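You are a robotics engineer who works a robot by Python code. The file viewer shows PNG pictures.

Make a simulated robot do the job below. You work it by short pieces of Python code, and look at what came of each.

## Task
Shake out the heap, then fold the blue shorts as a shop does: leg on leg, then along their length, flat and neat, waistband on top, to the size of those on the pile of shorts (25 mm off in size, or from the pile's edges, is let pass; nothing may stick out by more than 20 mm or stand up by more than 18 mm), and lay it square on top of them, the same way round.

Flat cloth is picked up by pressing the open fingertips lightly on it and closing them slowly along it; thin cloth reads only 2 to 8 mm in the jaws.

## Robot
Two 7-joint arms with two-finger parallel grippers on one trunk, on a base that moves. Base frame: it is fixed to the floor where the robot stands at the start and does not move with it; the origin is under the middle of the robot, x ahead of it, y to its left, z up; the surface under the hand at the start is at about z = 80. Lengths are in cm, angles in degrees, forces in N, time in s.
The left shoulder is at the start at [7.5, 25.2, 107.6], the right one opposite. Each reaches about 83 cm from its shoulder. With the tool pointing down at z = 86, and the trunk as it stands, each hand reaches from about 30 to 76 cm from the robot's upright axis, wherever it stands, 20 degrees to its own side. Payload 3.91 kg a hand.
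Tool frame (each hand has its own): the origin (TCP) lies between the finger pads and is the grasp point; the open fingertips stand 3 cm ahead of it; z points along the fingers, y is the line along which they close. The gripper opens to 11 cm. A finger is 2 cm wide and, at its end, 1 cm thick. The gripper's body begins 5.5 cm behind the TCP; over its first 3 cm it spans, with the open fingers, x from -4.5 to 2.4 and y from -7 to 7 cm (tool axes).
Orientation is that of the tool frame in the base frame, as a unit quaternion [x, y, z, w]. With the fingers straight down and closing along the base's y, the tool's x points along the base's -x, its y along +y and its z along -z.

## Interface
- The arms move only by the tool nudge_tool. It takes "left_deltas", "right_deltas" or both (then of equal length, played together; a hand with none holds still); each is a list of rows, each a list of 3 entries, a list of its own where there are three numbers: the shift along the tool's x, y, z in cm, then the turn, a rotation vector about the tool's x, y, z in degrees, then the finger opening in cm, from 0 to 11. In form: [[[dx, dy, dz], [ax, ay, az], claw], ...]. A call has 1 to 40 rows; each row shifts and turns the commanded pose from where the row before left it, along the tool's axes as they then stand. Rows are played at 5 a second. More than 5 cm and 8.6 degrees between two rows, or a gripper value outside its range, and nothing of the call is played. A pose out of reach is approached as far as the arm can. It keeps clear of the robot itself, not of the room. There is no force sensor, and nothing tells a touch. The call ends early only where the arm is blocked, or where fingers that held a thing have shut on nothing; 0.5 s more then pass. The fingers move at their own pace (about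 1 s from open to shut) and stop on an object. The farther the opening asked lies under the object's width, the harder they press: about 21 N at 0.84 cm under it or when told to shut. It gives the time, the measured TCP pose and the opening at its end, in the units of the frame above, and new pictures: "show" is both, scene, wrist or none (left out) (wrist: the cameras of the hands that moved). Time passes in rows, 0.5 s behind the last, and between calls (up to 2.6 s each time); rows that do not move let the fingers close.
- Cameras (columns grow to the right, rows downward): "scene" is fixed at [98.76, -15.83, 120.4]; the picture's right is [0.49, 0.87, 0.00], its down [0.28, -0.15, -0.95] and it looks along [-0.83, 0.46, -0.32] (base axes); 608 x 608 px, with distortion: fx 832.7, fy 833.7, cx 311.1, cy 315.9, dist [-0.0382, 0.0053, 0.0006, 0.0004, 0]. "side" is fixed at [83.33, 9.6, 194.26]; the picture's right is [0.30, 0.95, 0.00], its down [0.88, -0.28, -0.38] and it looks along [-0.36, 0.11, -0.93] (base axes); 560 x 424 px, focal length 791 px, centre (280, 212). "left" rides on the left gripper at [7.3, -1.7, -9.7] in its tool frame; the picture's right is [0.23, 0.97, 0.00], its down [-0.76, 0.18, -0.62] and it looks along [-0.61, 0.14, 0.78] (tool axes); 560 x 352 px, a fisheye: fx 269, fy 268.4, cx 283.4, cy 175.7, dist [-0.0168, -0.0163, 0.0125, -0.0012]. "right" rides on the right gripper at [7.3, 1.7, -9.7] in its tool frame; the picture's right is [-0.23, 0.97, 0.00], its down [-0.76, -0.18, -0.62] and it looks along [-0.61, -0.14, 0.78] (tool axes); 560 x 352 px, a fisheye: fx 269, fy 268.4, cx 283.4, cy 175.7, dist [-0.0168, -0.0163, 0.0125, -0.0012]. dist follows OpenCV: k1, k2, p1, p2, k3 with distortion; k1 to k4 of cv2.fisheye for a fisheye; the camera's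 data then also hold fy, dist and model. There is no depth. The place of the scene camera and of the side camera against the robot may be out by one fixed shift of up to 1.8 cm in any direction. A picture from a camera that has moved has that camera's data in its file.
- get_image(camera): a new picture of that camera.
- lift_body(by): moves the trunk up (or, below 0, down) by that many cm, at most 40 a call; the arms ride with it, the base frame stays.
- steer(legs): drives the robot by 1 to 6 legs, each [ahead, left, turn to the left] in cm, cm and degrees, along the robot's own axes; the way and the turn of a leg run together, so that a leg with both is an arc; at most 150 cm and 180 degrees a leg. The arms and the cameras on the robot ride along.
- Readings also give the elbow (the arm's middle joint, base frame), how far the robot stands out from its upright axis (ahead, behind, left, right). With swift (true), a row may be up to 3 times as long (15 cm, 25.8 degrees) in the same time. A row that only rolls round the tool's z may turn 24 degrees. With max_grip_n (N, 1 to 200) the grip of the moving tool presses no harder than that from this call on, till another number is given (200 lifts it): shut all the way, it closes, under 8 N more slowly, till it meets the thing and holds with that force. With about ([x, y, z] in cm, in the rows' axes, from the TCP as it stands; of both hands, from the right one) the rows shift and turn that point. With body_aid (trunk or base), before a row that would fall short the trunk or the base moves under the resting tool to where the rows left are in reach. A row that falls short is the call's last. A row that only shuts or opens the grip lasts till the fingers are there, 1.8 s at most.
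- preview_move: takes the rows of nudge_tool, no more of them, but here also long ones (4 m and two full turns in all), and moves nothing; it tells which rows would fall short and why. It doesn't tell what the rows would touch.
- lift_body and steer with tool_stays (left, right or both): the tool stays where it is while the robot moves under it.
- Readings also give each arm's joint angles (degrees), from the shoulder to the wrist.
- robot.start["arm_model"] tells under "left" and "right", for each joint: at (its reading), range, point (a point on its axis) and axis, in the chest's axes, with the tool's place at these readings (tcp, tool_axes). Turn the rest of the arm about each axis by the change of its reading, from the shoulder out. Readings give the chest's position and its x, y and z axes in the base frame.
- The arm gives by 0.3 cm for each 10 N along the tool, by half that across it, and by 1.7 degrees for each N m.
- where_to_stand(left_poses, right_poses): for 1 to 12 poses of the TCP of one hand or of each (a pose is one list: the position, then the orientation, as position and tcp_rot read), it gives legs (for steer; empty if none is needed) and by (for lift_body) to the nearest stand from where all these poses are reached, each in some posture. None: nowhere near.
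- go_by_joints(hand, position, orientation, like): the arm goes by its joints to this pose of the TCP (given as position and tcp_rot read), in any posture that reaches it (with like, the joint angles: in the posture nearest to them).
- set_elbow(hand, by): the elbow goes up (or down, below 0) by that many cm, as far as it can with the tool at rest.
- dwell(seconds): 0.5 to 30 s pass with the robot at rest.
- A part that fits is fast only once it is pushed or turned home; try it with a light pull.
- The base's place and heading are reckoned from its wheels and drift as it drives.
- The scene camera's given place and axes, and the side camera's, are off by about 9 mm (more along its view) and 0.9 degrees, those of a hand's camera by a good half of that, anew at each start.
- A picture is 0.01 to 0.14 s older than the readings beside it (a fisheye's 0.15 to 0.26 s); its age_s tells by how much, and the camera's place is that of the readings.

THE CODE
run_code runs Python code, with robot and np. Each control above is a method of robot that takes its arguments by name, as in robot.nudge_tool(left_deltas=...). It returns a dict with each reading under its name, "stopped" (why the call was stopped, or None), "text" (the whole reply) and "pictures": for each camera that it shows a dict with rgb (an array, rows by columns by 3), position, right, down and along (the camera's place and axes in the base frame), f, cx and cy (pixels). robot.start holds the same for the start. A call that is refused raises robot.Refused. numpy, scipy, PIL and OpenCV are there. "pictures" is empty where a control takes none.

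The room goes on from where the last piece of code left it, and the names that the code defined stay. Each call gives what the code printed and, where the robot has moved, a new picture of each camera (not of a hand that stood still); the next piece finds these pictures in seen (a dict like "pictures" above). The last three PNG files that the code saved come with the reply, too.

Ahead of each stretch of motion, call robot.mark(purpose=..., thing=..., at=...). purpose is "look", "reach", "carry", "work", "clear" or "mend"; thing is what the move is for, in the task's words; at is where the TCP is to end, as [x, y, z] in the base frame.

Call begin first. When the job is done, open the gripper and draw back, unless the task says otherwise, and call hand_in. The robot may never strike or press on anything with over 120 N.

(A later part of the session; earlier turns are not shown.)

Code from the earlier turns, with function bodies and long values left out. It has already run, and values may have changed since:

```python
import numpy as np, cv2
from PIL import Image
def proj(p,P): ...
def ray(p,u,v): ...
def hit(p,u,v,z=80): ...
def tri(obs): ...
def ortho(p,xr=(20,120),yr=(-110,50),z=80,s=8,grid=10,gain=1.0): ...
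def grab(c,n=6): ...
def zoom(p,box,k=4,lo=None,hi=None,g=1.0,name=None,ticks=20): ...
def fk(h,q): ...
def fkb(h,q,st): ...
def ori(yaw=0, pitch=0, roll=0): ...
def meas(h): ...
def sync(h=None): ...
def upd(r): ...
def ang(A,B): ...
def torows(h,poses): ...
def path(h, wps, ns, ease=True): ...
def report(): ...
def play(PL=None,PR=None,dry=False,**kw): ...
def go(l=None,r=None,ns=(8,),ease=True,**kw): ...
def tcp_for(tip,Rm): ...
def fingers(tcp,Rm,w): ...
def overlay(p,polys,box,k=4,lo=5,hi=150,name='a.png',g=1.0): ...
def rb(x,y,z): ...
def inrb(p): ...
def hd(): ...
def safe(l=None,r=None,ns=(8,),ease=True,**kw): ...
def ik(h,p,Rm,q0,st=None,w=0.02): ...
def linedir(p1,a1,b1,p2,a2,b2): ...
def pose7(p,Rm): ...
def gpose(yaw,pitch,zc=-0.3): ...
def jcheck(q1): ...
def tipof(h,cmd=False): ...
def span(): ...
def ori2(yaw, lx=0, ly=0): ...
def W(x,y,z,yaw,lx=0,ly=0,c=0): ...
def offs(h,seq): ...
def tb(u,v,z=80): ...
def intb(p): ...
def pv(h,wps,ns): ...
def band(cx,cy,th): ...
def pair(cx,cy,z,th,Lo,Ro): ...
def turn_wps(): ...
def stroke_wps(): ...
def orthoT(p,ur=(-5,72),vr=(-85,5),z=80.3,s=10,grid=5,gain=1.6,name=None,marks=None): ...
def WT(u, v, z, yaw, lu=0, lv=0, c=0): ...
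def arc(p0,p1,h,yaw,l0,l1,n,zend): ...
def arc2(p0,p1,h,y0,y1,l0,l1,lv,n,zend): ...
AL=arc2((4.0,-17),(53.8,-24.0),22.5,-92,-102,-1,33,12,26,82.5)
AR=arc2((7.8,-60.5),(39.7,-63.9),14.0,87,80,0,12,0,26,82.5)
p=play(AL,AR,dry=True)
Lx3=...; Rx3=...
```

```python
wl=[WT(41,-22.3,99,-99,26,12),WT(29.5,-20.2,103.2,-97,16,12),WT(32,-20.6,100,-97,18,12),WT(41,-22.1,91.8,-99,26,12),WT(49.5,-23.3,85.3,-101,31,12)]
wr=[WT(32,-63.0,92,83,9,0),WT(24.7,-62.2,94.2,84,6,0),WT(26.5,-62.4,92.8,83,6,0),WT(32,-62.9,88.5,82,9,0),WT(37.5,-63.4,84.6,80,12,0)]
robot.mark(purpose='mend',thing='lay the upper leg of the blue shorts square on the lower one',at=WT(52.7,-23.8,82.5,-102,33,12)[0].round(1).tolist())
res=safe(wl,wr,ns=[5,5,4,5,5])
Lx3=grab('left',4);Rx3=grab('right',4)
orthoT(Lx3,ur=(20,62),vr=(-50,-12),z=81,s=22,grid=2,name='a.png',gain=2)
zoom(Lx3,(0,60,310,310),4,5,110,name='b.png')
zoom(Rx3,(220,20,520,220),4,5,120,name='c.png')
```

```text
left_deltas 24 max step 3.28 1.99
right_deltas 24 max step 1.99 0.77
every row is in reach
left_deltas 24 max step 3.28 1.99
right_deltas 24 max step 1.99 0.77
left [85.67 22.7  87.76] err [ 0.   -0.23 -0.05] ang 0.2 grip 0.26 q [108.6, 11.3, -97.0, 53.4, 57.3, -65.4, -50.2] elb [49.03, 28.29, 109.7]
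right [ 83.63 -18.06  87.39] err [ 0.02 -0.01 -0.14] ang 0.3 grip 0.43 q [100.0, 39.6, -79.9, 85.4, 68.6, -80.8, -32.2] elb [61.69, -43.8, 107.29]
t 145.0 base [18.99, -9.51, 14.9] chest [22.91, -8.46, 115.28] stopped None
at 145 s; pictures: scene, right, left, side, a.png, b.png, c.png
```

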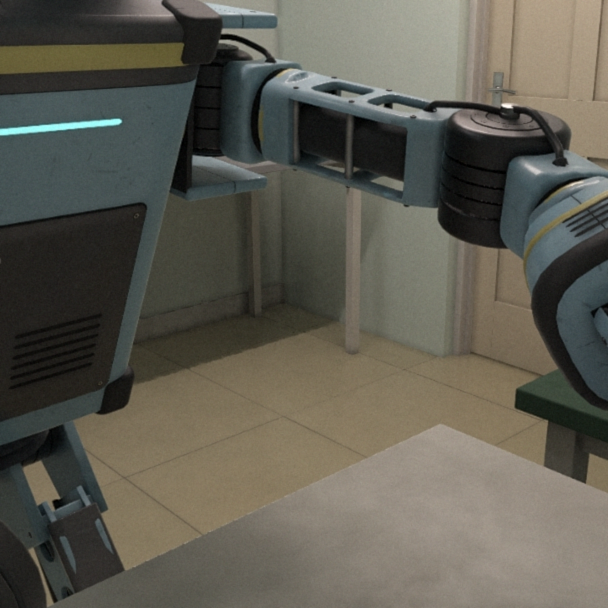

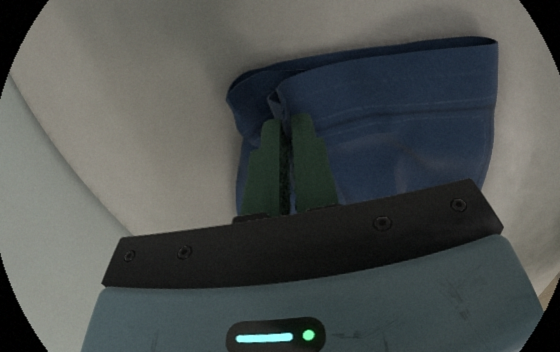

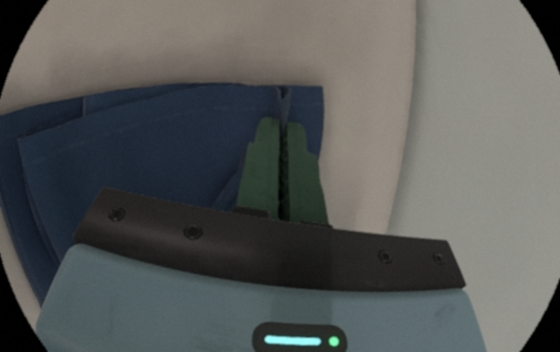

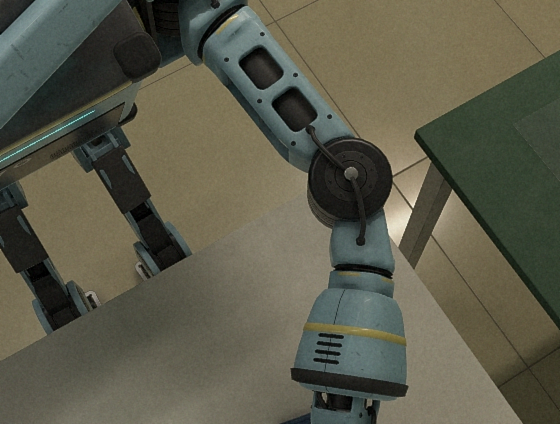

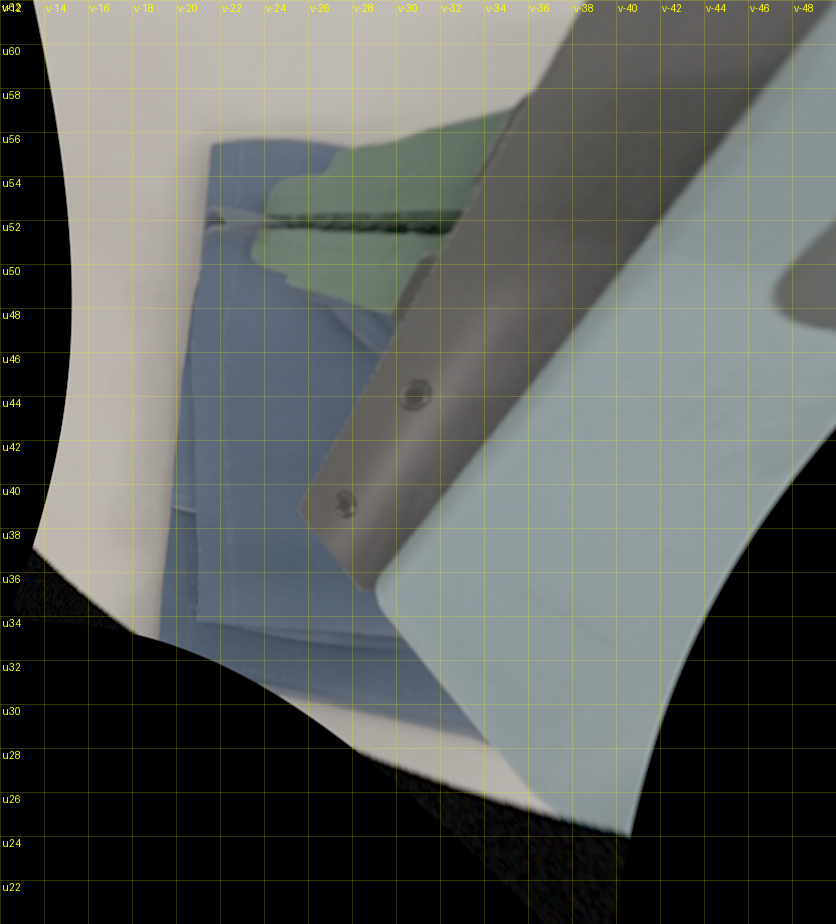

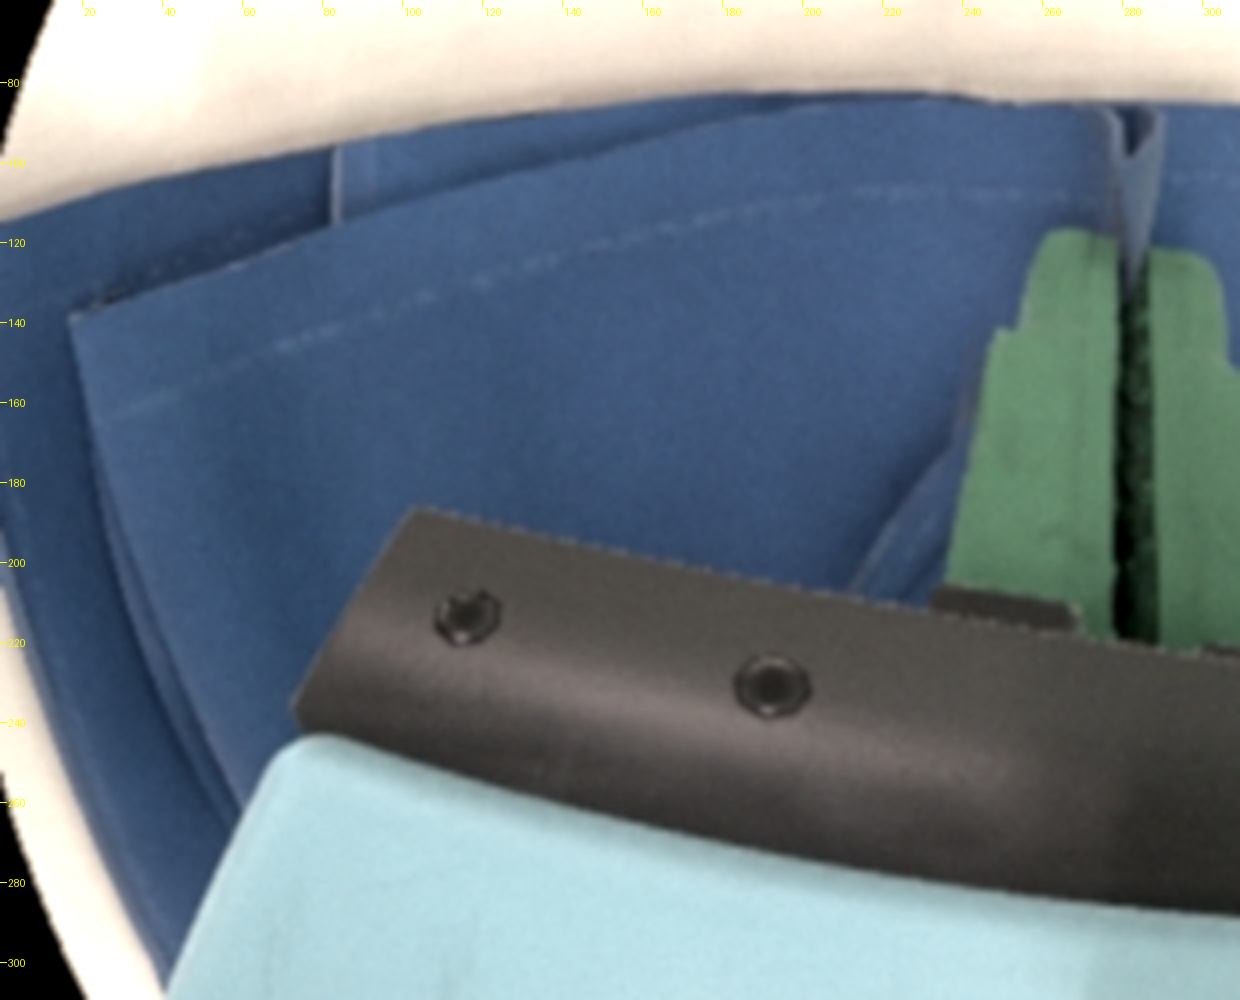

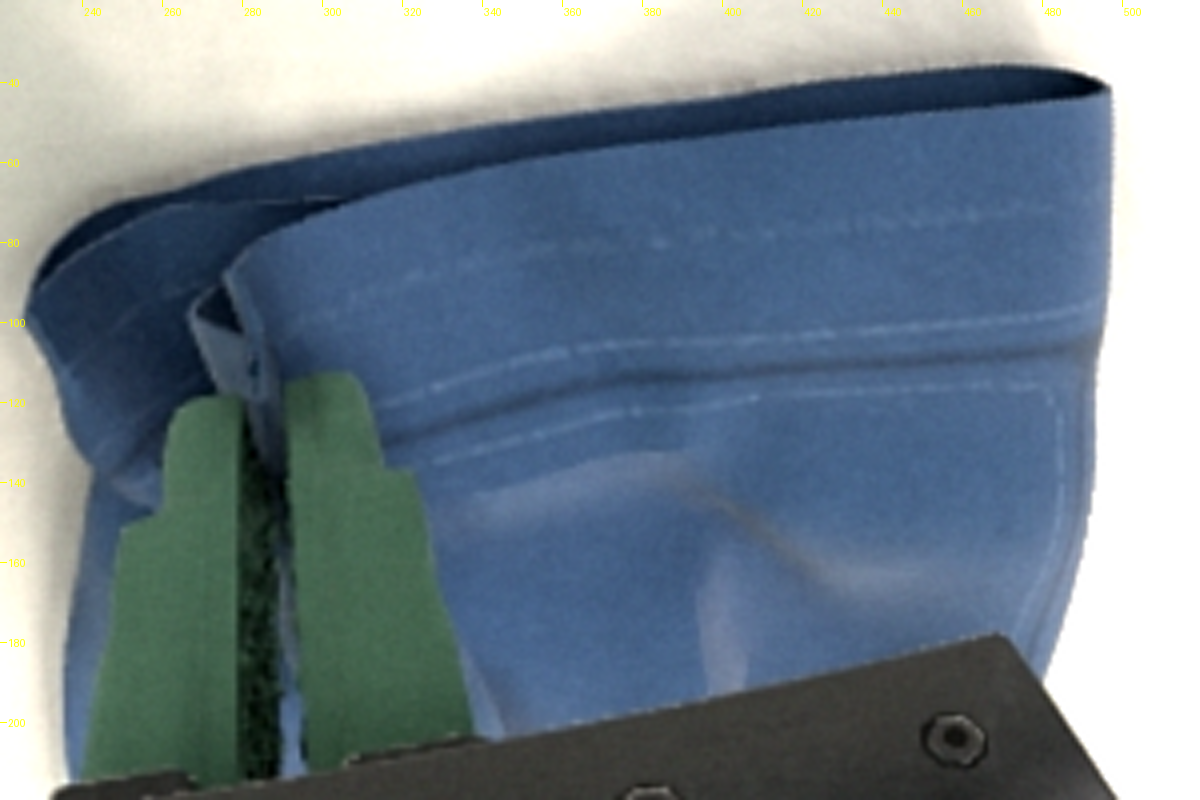

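```python
wl=[WT(42,-22.3,99,-99,24,12),WT(30.8,-20.3,107.3,-97,14,12)]
wr=[WT(32,-63.0,92,83,9,0),WT(24.6,-62.2,96.0,84,5,0)]
robot.mark(purpose='mend',thing='lay the upper leg of the blue shorts square on the lower one',at=wl[-1][0].round(1).tolist())
res=safe(wl,wr,ns=[5,5])
Lx3=grab('left',4);Rx3=grab('right',4)
zoom(Lx3,(180,0,520,230),4,5,110,name='b.png')
zoom(Rx3,(100,0,440,230),4,5,120,name='c.png')
```

```text
left_deltas 10 max step 3.62 1.99
right_deltas 10 max step 2.12 0.85
every row is in reach
left_deltas 10 max step 3.62 1.99
right_deltas 10 max step 2.12 0.85
left [ 67.57  21.86 110.08] err [ 0.   -0.01 -0.07] ang 0.5 grip 0.26 q [130.5, 31.8, -85.7, 95.0, 84.8, -103.8, -38.2] elb [42.29, 38.29, 121.8]
right [ 71.16 -19.66  98.83] err [ 0.05  0.   -0.16] ang 0.3 grip 0.43 q [109.8, 49.6, -75.7, 112.9, 85.3, -98.0, -19.6] elb [60.08, -48.92, 112.3]
t 147.5 base [18.99, -9.51, 14.9] chest [22.98, -8.44, 115.11] stopped None
at 149 s; pictures: scene, right, left, side, b.png, c.png
```

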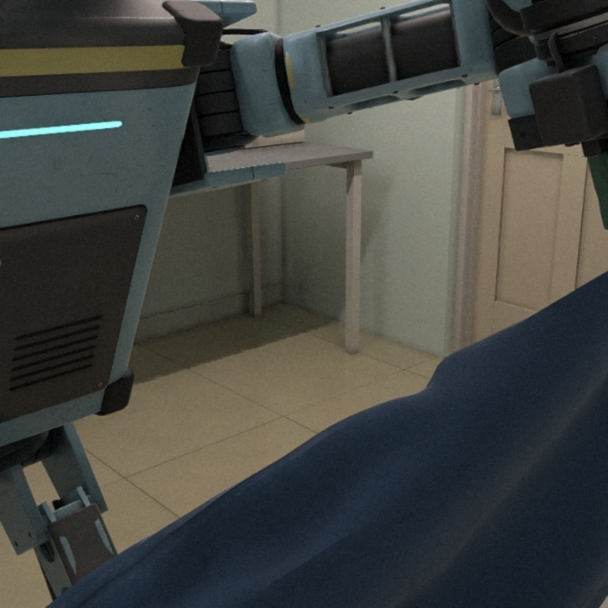

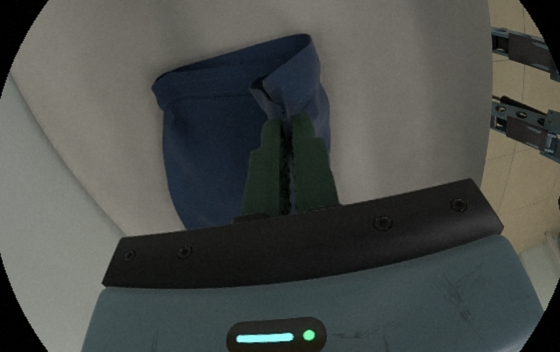

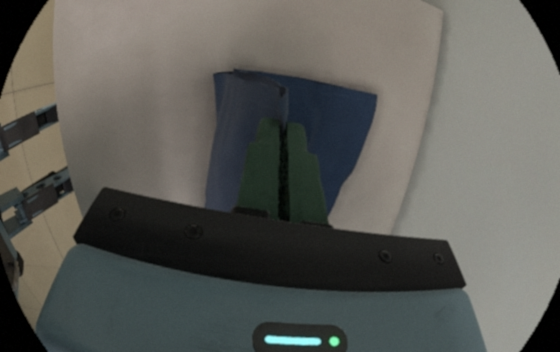

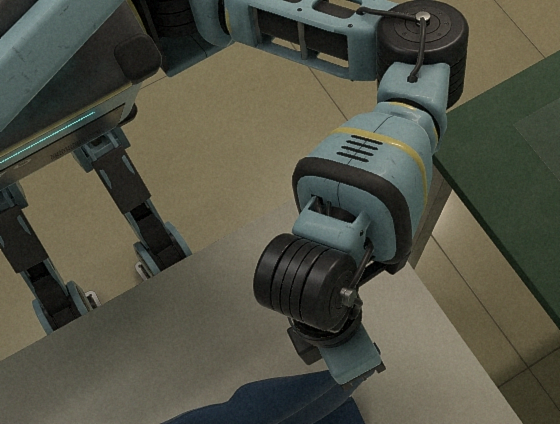

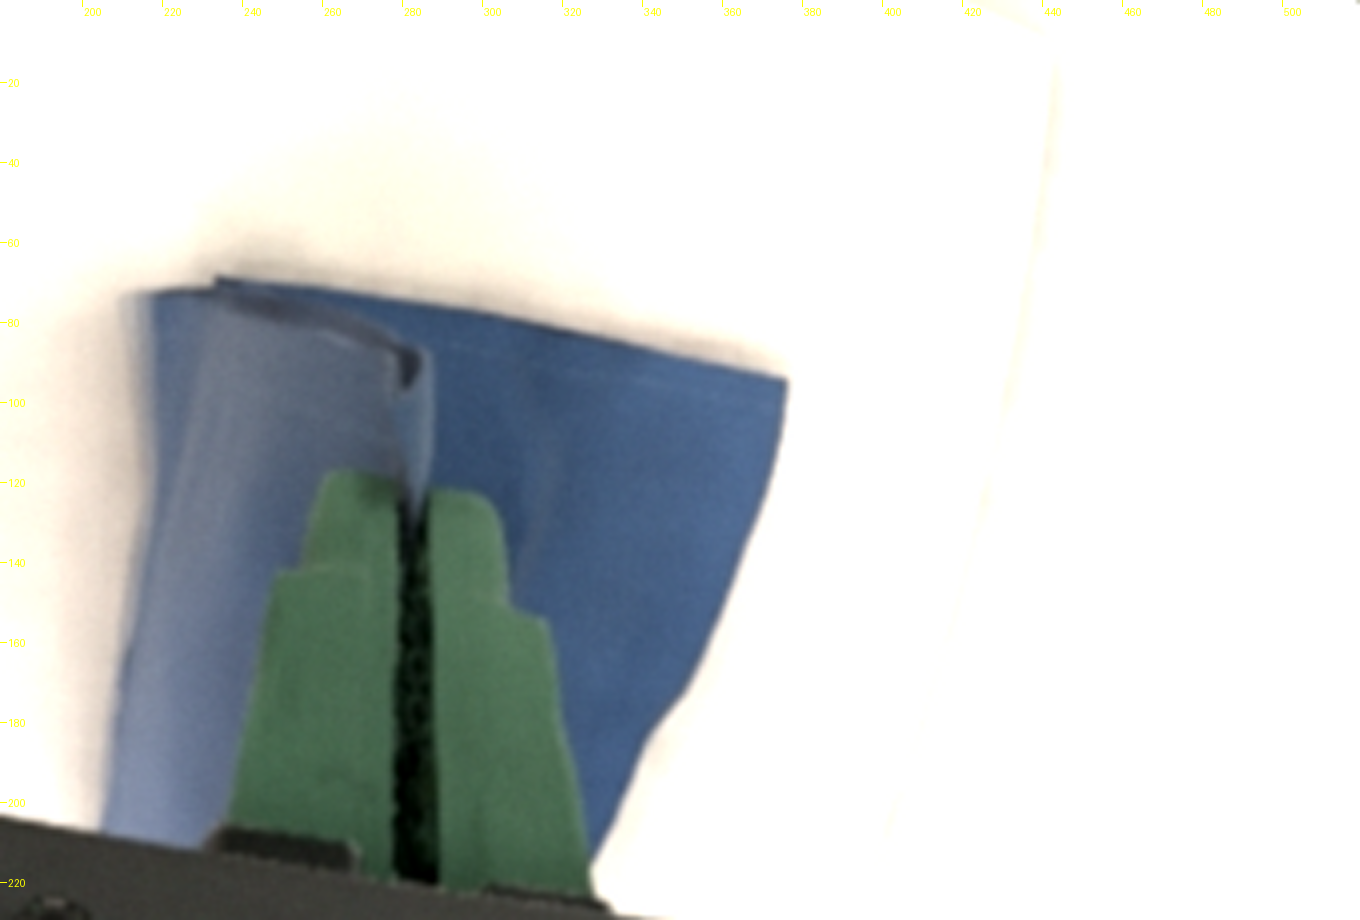

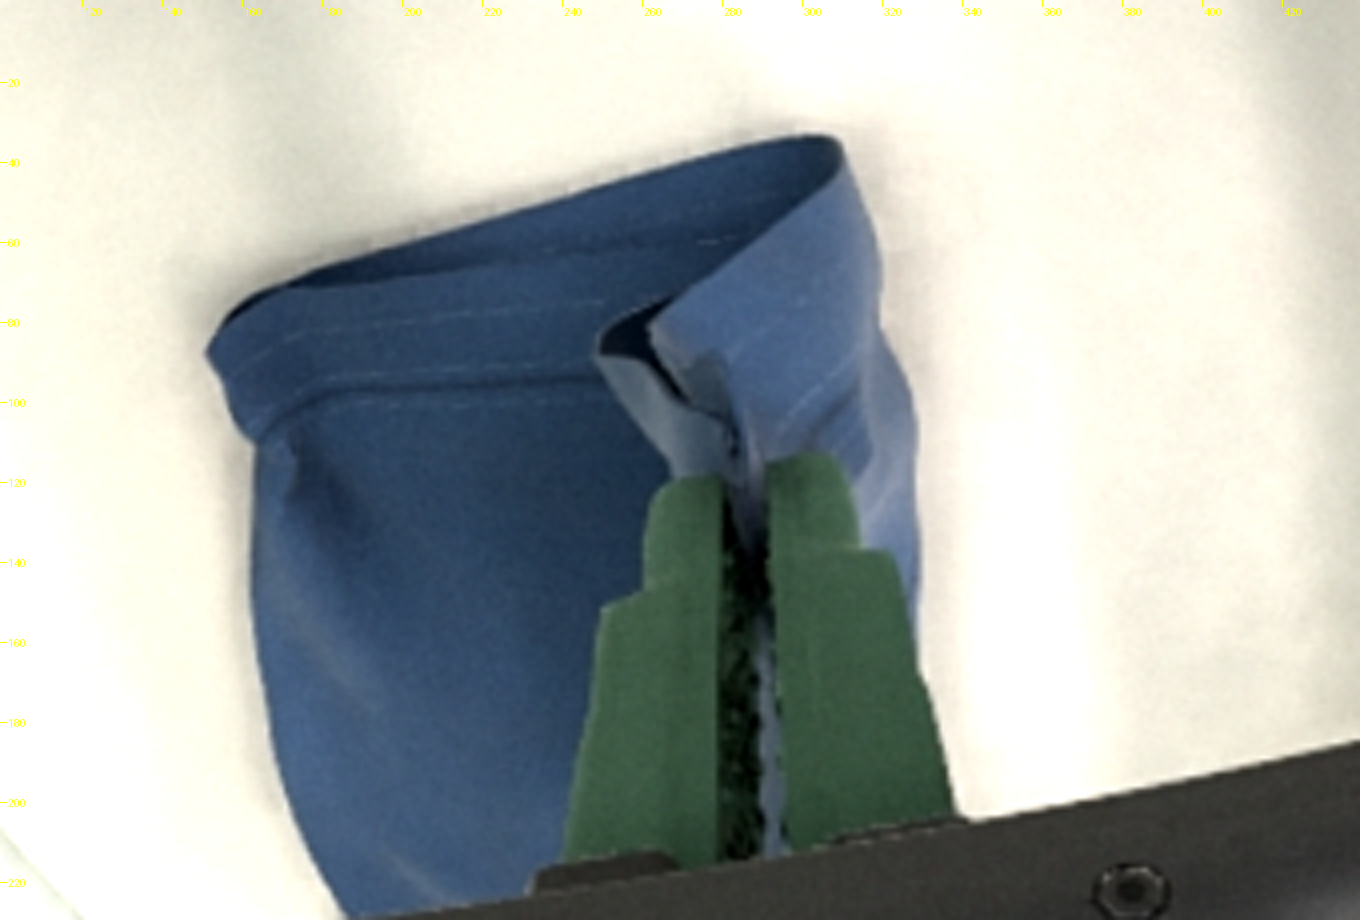

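```python
print([intb(hit(Lx3,214,73,z)).round(1) for z in(81,83)],intb(hit(Lx3,233,68.5,80.4)).round(1),intb(hit(Lx3,376.5,94,80.4)).round(1))
wl=[WT(34.5,-21,103,-97,18,12),WT(43,-22.3,94,-99,26,12),WT(51,-23.5,85.8,-101,31,12)]
wr=[WT(27,-62.5,93.8,83,6,0),WT(32.5,-62.9,89,82,9,0),WT(37.8,-63.4,84.8,80,12,0)]
robot.mark(purpose='work',thing='fold the blue shorts leg on leg',at=WT(53.5,-23.8,82.5,-102,33,12)[0].round(1).tolist())
res=safe(wl,wr,ns=[4,5,5])
Lx3=grab('left',4);Rx3=grab('right',4)
orthoT(Lx3,ur=(20,62),vr=(-50,-12),z=81,s=22,grid=2,name='a.png',gain=2)
zoom(Lx3,(0,60,340,310),4,5,110,name='b.png')
```

```text
[array([ 27.5, -19.5,  81. ]), array([ 27.5, -19.3,  83. ])] [ 30.3 -18.8  80.4] [ 55.5 -21.5  80.4]
left_deltas 14 max step 2.81 1.61
right_deltas 14 max step 1.64 0.72
every row is in reach
left_deltas 14 max step 2.81 1.61
right_deltas 14 max step 1.64 0.72
left [87.22 22.88 88.18] err [ 0.04 -0.18 -0.13] ang 0.2 grip 0.26 q [108.7, 7.7, -96.5, 45.6, 59.1, -63.8, -54.8] elb [49.68, 26.29, 109.71]
right [ 83.89 -18.05  87.58] err [-0.01 -0.06 -0.15] ang 0.2 grip 0.43 q [100.8, 39.5, -80.6, 84.6, 69.6, -80.3, -32.5] elb [61.8, -43.69, 107.59]
t 152.4 base [18.99, -9.51, 14.9] chest [22.92, -8.44, 115.27] stopped None
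at 153 s; pictures: scene, right, left, side, a.png, b.png
```

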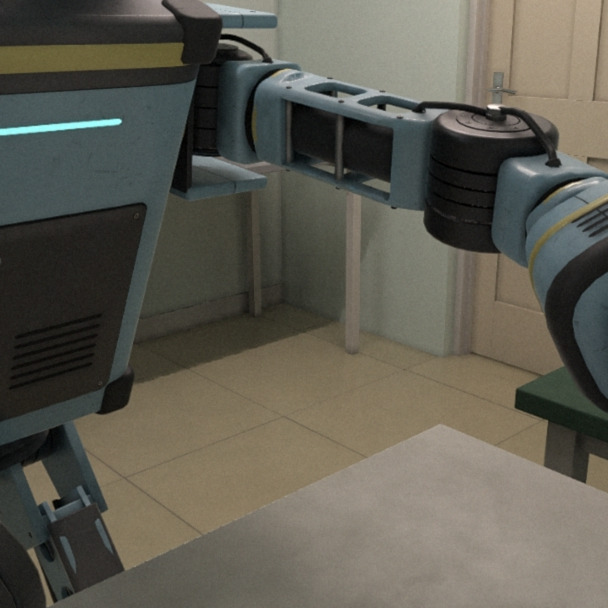

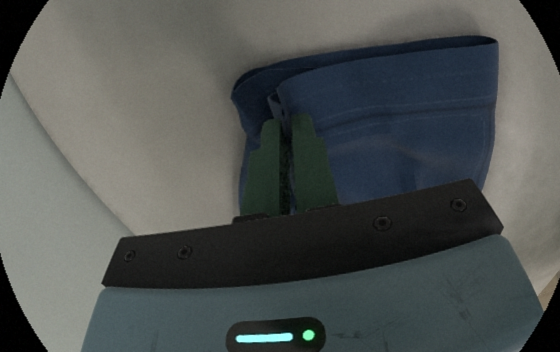

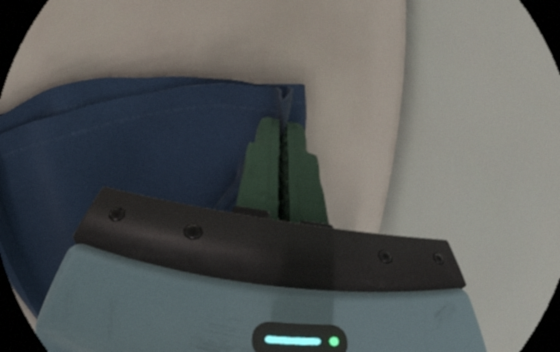

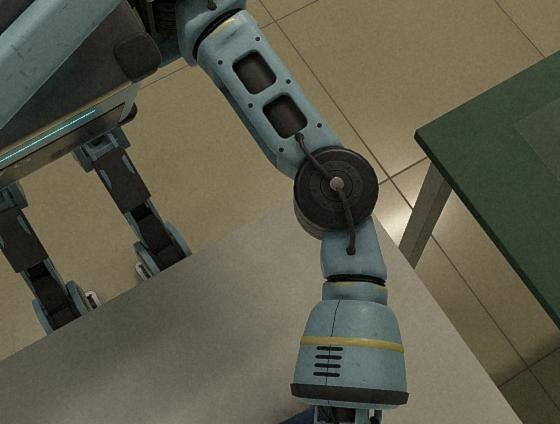

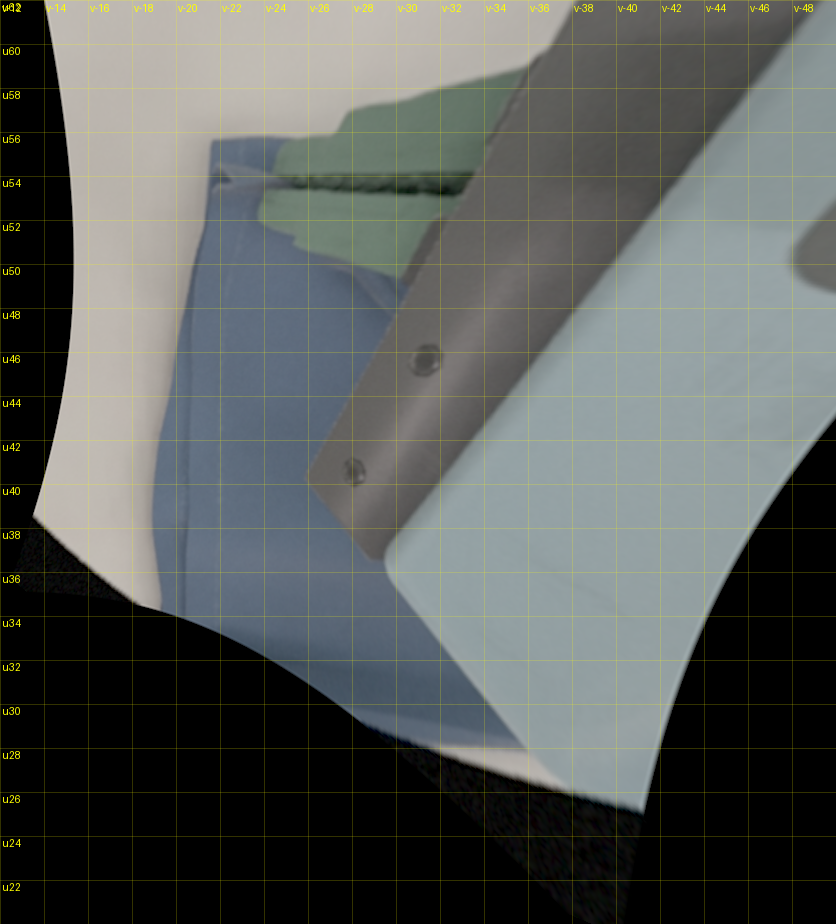

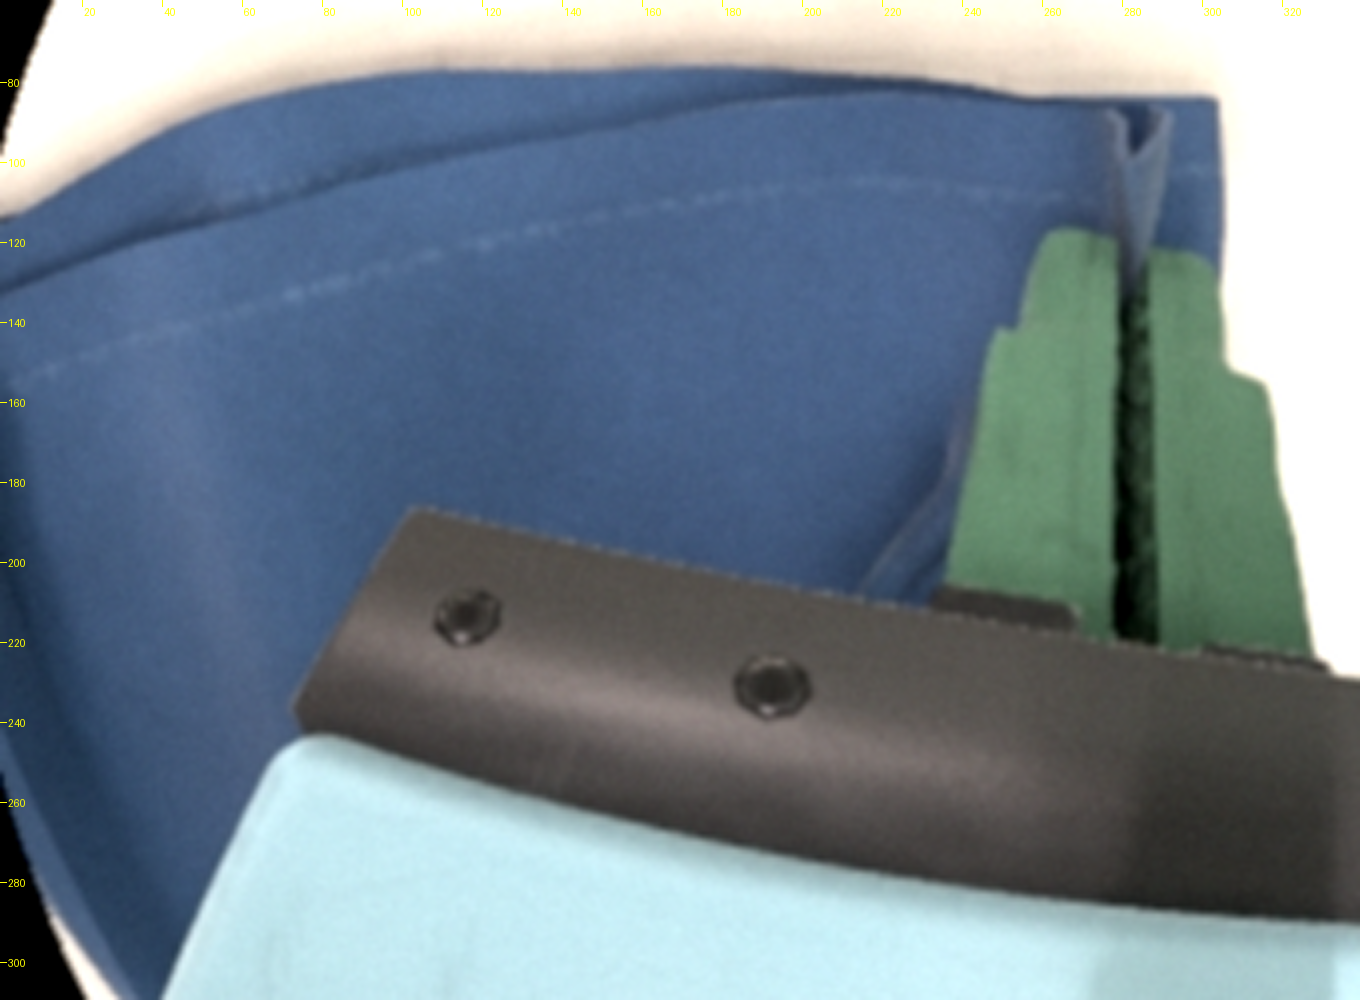

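```python
res=safe([WT(53.3,-23.8,83.5,-102,33,12),WT(54.4,-23.9,82.4,-102,33,12)],[WT(39,-63.5,83.4,80,12,0),WT(39.8,-63.5,82.4,80,12,0)],ns=[2,2])
if res:
    robot.mark(purpose='clear',thing='blue shorts',at=tb(45,-22,108).round(1).tolist())
    res=safe([WT(55.0,-23.9,83.2,-102,33,12,2.6),WT(55,-23.5,89,-100,30,10,3.5),WT(42,-19,107,-85,8,0,9)],
             [WT(40.4,-63.5,83.0,80,12,0,2.6),WT(40.4,-64,89,80,12,0,3.5),WT(34,-68,106,82,3,0,9)],ns=[2,3,7])
    Lx4=grab('left',6);Rx4=grab('right',6)
    Wd=Image.new('RGB',(1120,1520));Wd.paste(orthoT(Lx4,ur=(18,62),vr=(-76,-11),z=81.3,s=17,grid=5,gain=2),(0,0));Wd.paste(orthoT(Rx4,ur=(18,62),vr=(-76,-11),z=81.3,s=17,grid=5,gain=2),(0,760));Wd.save('a.png')
```

```text
left_deltas 4 max step 1.68 1.07
right_deltas 4 max step 1.0 0.0
left hand would fall short: row 4 (row 4: the arm is stretched; short by 0.5 cm and 0.0 degrees; the last pose is in reach with the trunk moved by -5.0 cm; with body_aid the robot looks for a place from which the rows are in reach)
NOT PLAYED
at 153 s; pictures: scene, side
```

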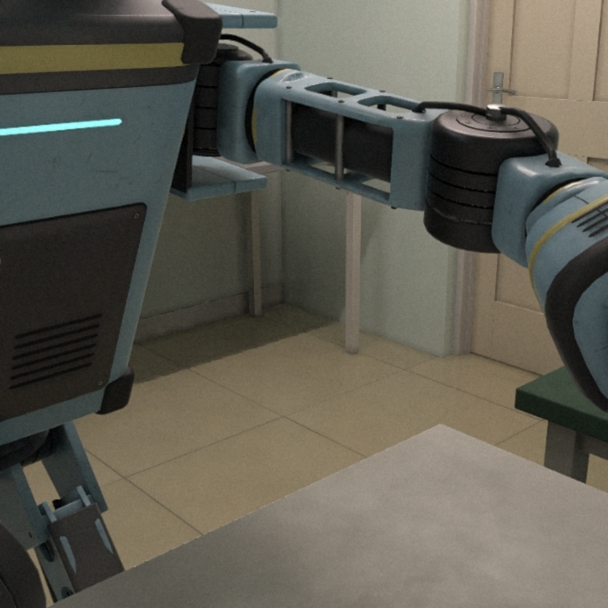

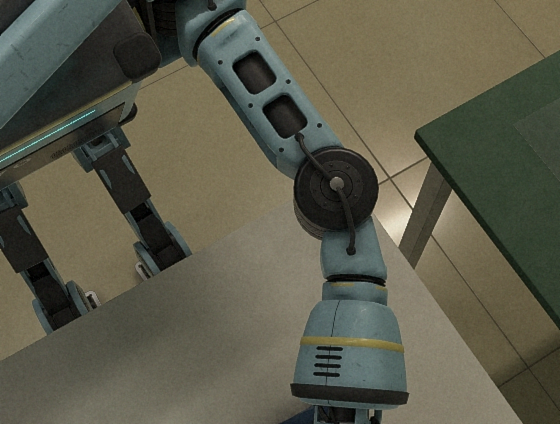

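```python
res=safe([WT(53.3,-23.8,83.6,-102,35,12),WT(54.4,-23.9,82.5,-102,38,12)],[WT(39,-63.5,83.4,80,12,0),WT(39.8,-63.5,82.4,80,12,0)],ns=[2,2])
if res:
    robot.mark(purpose='clear',thing='blue shorts',at=tb(42,-19,110).round(1).tolist())
    res=safe([WT(55.0,-23.9,83.4,-102,39,12,2.6),WT(55,-23.5,89,-100,36,10,3.5),WT(42,-19,107,-85,8,0,9)],
             [WT(40.4,-63.5,83.0,80,12,0,2.6),WT(40.4,-64,89,80,12,0,3.5),WT(34,-68,106,82,3,0,9)],ns=[2,3,7])
    Lx4=grab('left',6);Rx4=grab('right',6)
    Wd=Image.new('RGB',(1120,1520));Wd.paste(orthoT(Lx4,ur=(18,62),vr=(-76,-11),z=81.3,s=17,grid=5,gain=2),(0,0));Wd.paste(orthoT(Rx4,ur=(18,62),vr=(-76,-11),z=81.3,s=17,grid=5,gain=2),(0,760));Wd.save('a.png')
```

```text
left_deltas 4 max step 1.64 2.01
right_deltas 4 max step 1.0 0.0
every row is in reach
left_deltas 4 max step 1.64 2.01
right_deltas 4 max step 1.0 0.0
left [90.29 23.17 84.78] err [ 0.01 -0.21 -0.02] ang 0.3 grip 0.27 q [103.8, 0.5, -97.3, 30.0, 54.5, -51.2, -57.2] elb [50.23, 22.11, 107.0]
right [ 85.88 -17.71  85.17] err [ 0.01 -0.07 -0.16] ang 0.2 grip 0.43 q [99.2, 36.2, -80.9, 77.1, 68.7, -77.3, -36.3] elb [62.11, -41.99, 106.49]
t 153.9 base [18.99, -9.51, 14.9] chest [22.91, -8.46, 115.27] stopped None
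left_deltas 12 max step 4.12 4.79
right_deltas 12 max step 3.27 1.32
every row is in reach
left_deltas 12 max step 4.12 4.79
right_deltas 12 max step 3.27 1.32
left [ 78.43  26.27 109.92] err [ 0.07 -0.01 -0.05] ang 0.2 grip 8.97 q [126.4, 19.3, -81.5, 52.1, 86.5, -98.4, -54.3] elb [46.81, 32.4, 120.6]
right [ 81.71 -23.2  108.92] err [ 0.04  0.01 -0.08] ang 0.1 grip 8.97 q [123.0, 43.2, -77.1, 82.4, 90.7, -105.8, -40.4] elb [61.61, -45.59, 118.19]
t 157.0 base [19.0, -9.51, 14.9] chest [22.96, -8.44, 115.25] stopped None
at 157 s; pictures: scene, right, left, side, a.png
```

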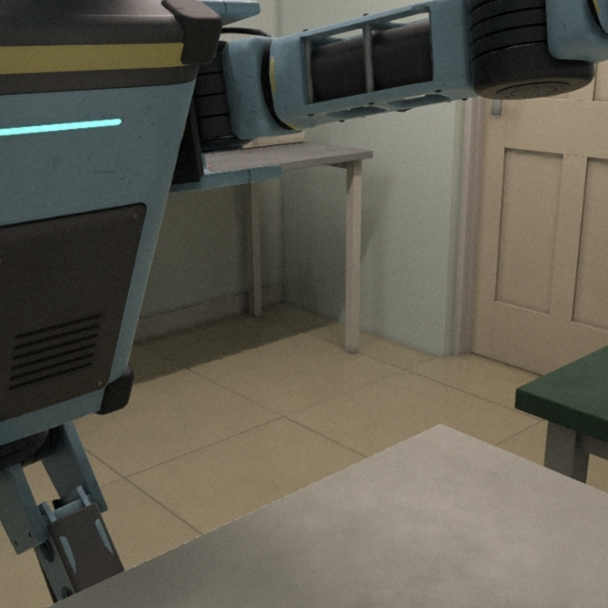

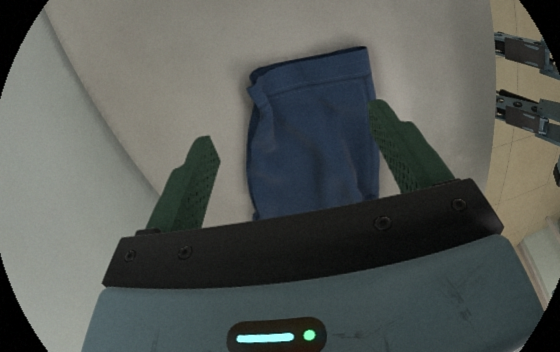

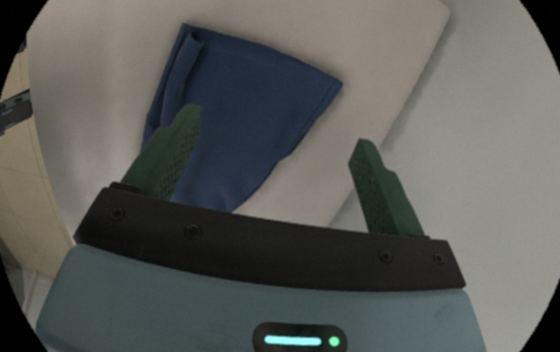

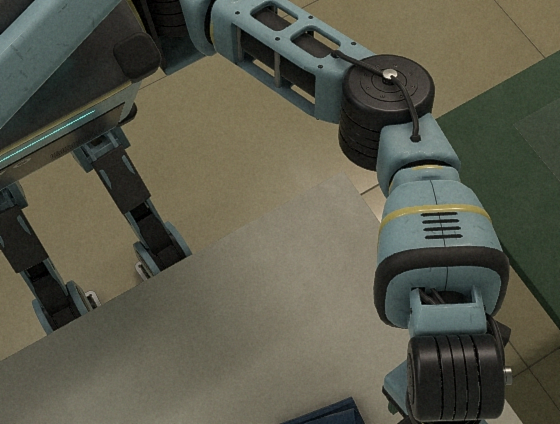

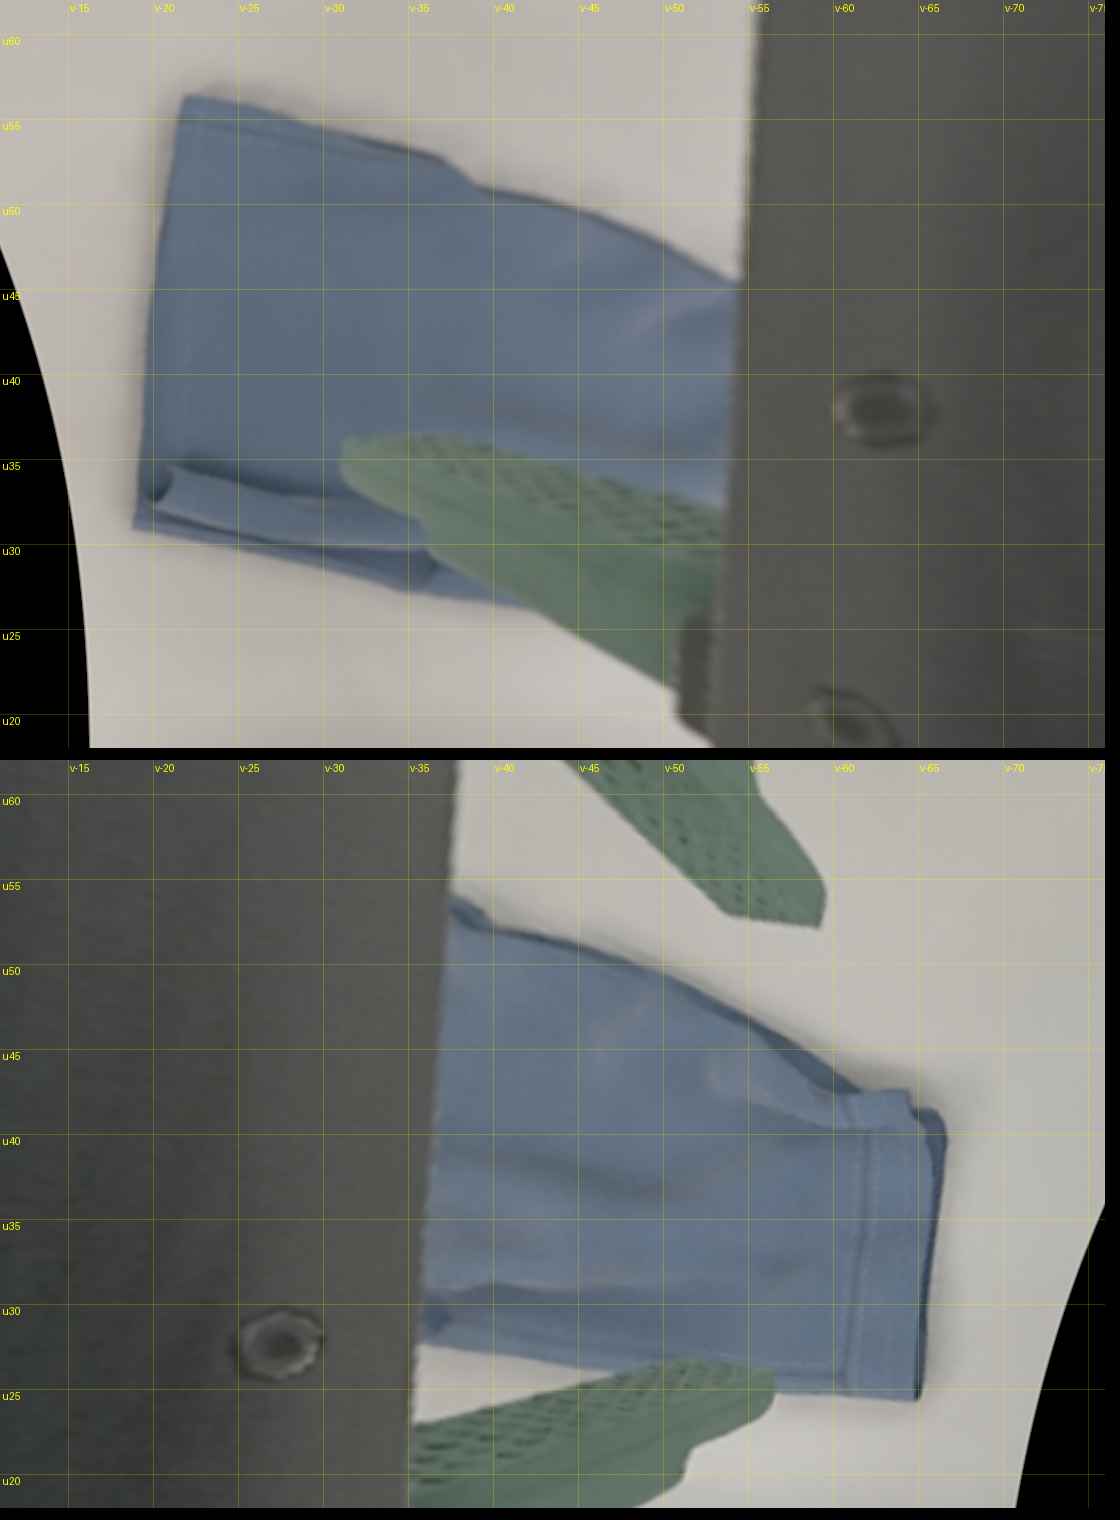

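```python
zoom(Lx4,(130,10,260,160),8,5,110,name='a.png',ticks=10)
zoom(Rx4,(230,30,400,230),6,5,120,name='b.png',ticks=10)
Sx=grab('side',8);zoom(Sx,(270,385,380,424),10,5,80,name='c.png',ticks=10)
```

```text
at 157 s; pictures: a.png, b.png, c.png
```

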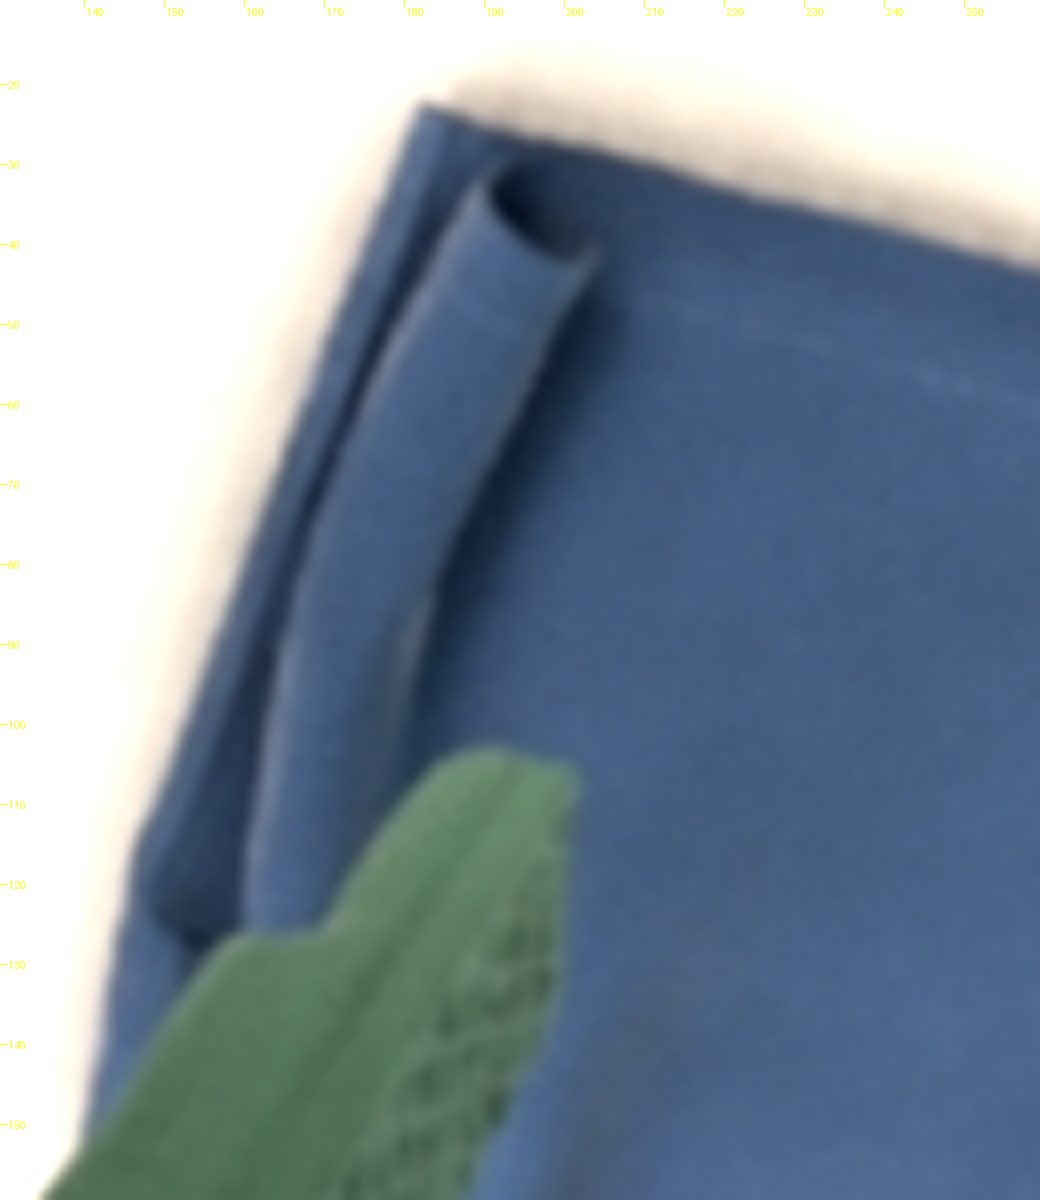

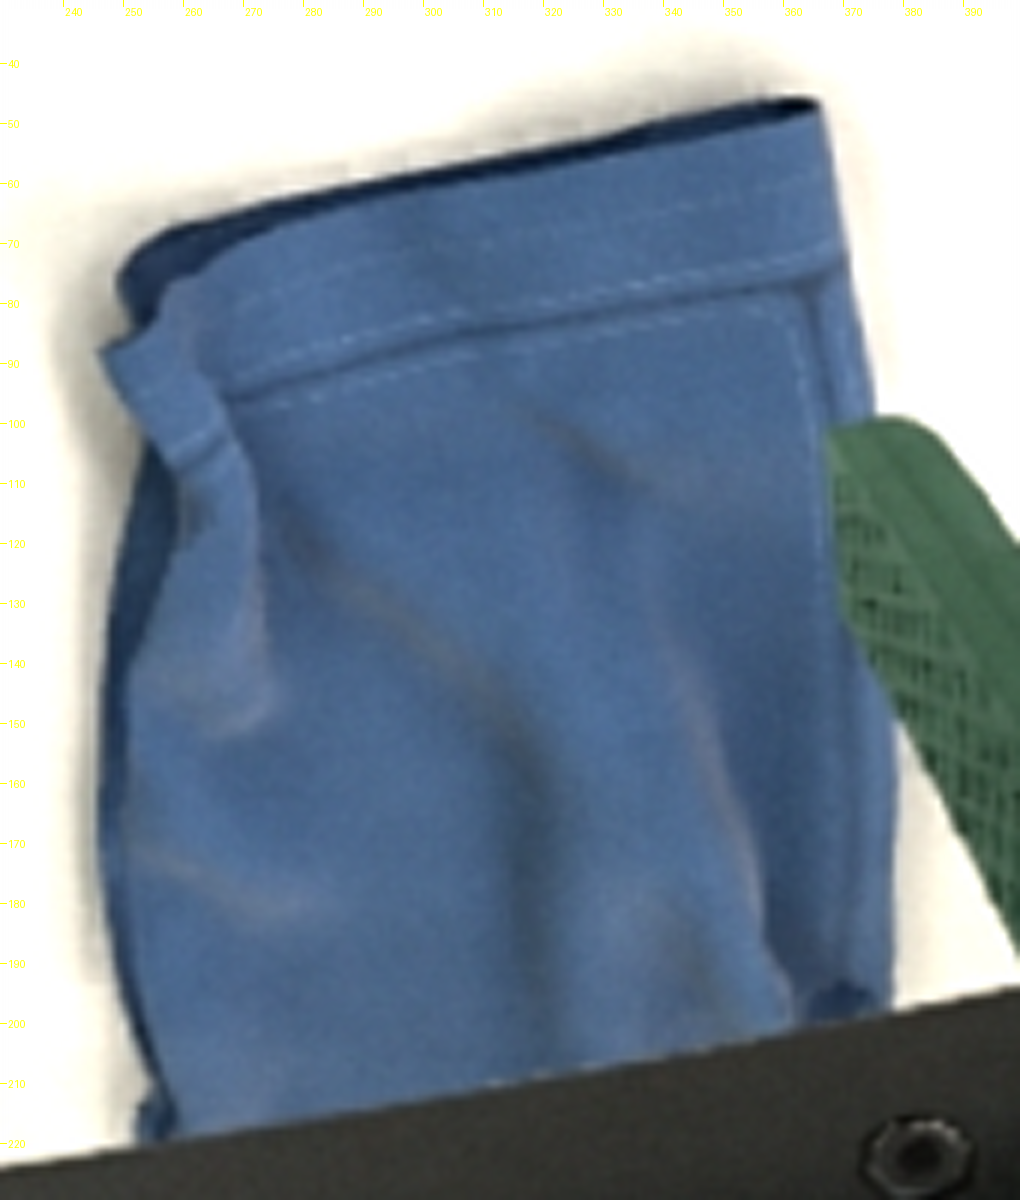

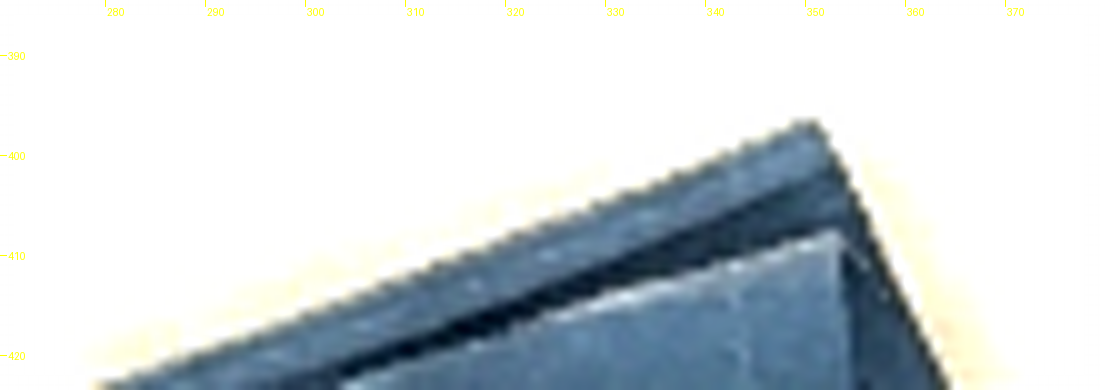

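```python
print(tri([(Lx4,190,32),(Sx,353.3,408)]), intb(tri([(Lx4,190,32),(Sx,353.3,408)])[0]), intb(tri([(Lx4,182,22),(Sx,350.5,396.5)])[0]))
robot.mark(purpose='work',thing='flatten the inner edge of the upper leg of the blue shorts',at=tb(31.5,-26.3,84).round(1).tolist())
res=safe([WT(37,-23,96,-45,4,0,8),WT(33.6,-26.3,87,-8,0,0,7.5)],None,ns=[6,5])
Lx5=grab('left',5);orthoT(Lx5,ur=(24,48),vr=(-44,-14),z=81,s=30,grid=2,name='a.png',gain=2)
zoom(Lx5,(130,0,440,200),4,5,110,name='b.png')
```

```text
(array([70.43, 23.98, 84.03]), array([0.63, 0.63])) [ 33.34035718 -19.49086666  84.03      ] [ 31.67281818 -18.66079817  82.32      ]
left_deltas 11 max step 2.47 7.44
every row is in reach
left_deltas 11 max step 2.47 7.44
left [72.23 17.22 90.01] err [ 0.04 -0.18  0.01] ang 0.3 grip 7.58 q [106.8, 22.1, -83.7, 75.7, 80.9, -90.3, 42.7] elb [46.2, 33.91, 109.3]
right [ 81.68 -23.2  108.89] err [ 0.01  0.01 -0.11] ang 0.1 grip 8.97 q [123.3, 43.2, -77.0, 82.4, 90.8, -106.0, -40.4] elb [61.59, -45.59, 118.1]
t 159.7 base [18.99, -9.51, 14.9] chest [22.95, -8.45, 115.08] stopped None
at 160 s; pictures: scene, left, side, a.png, b.png
```

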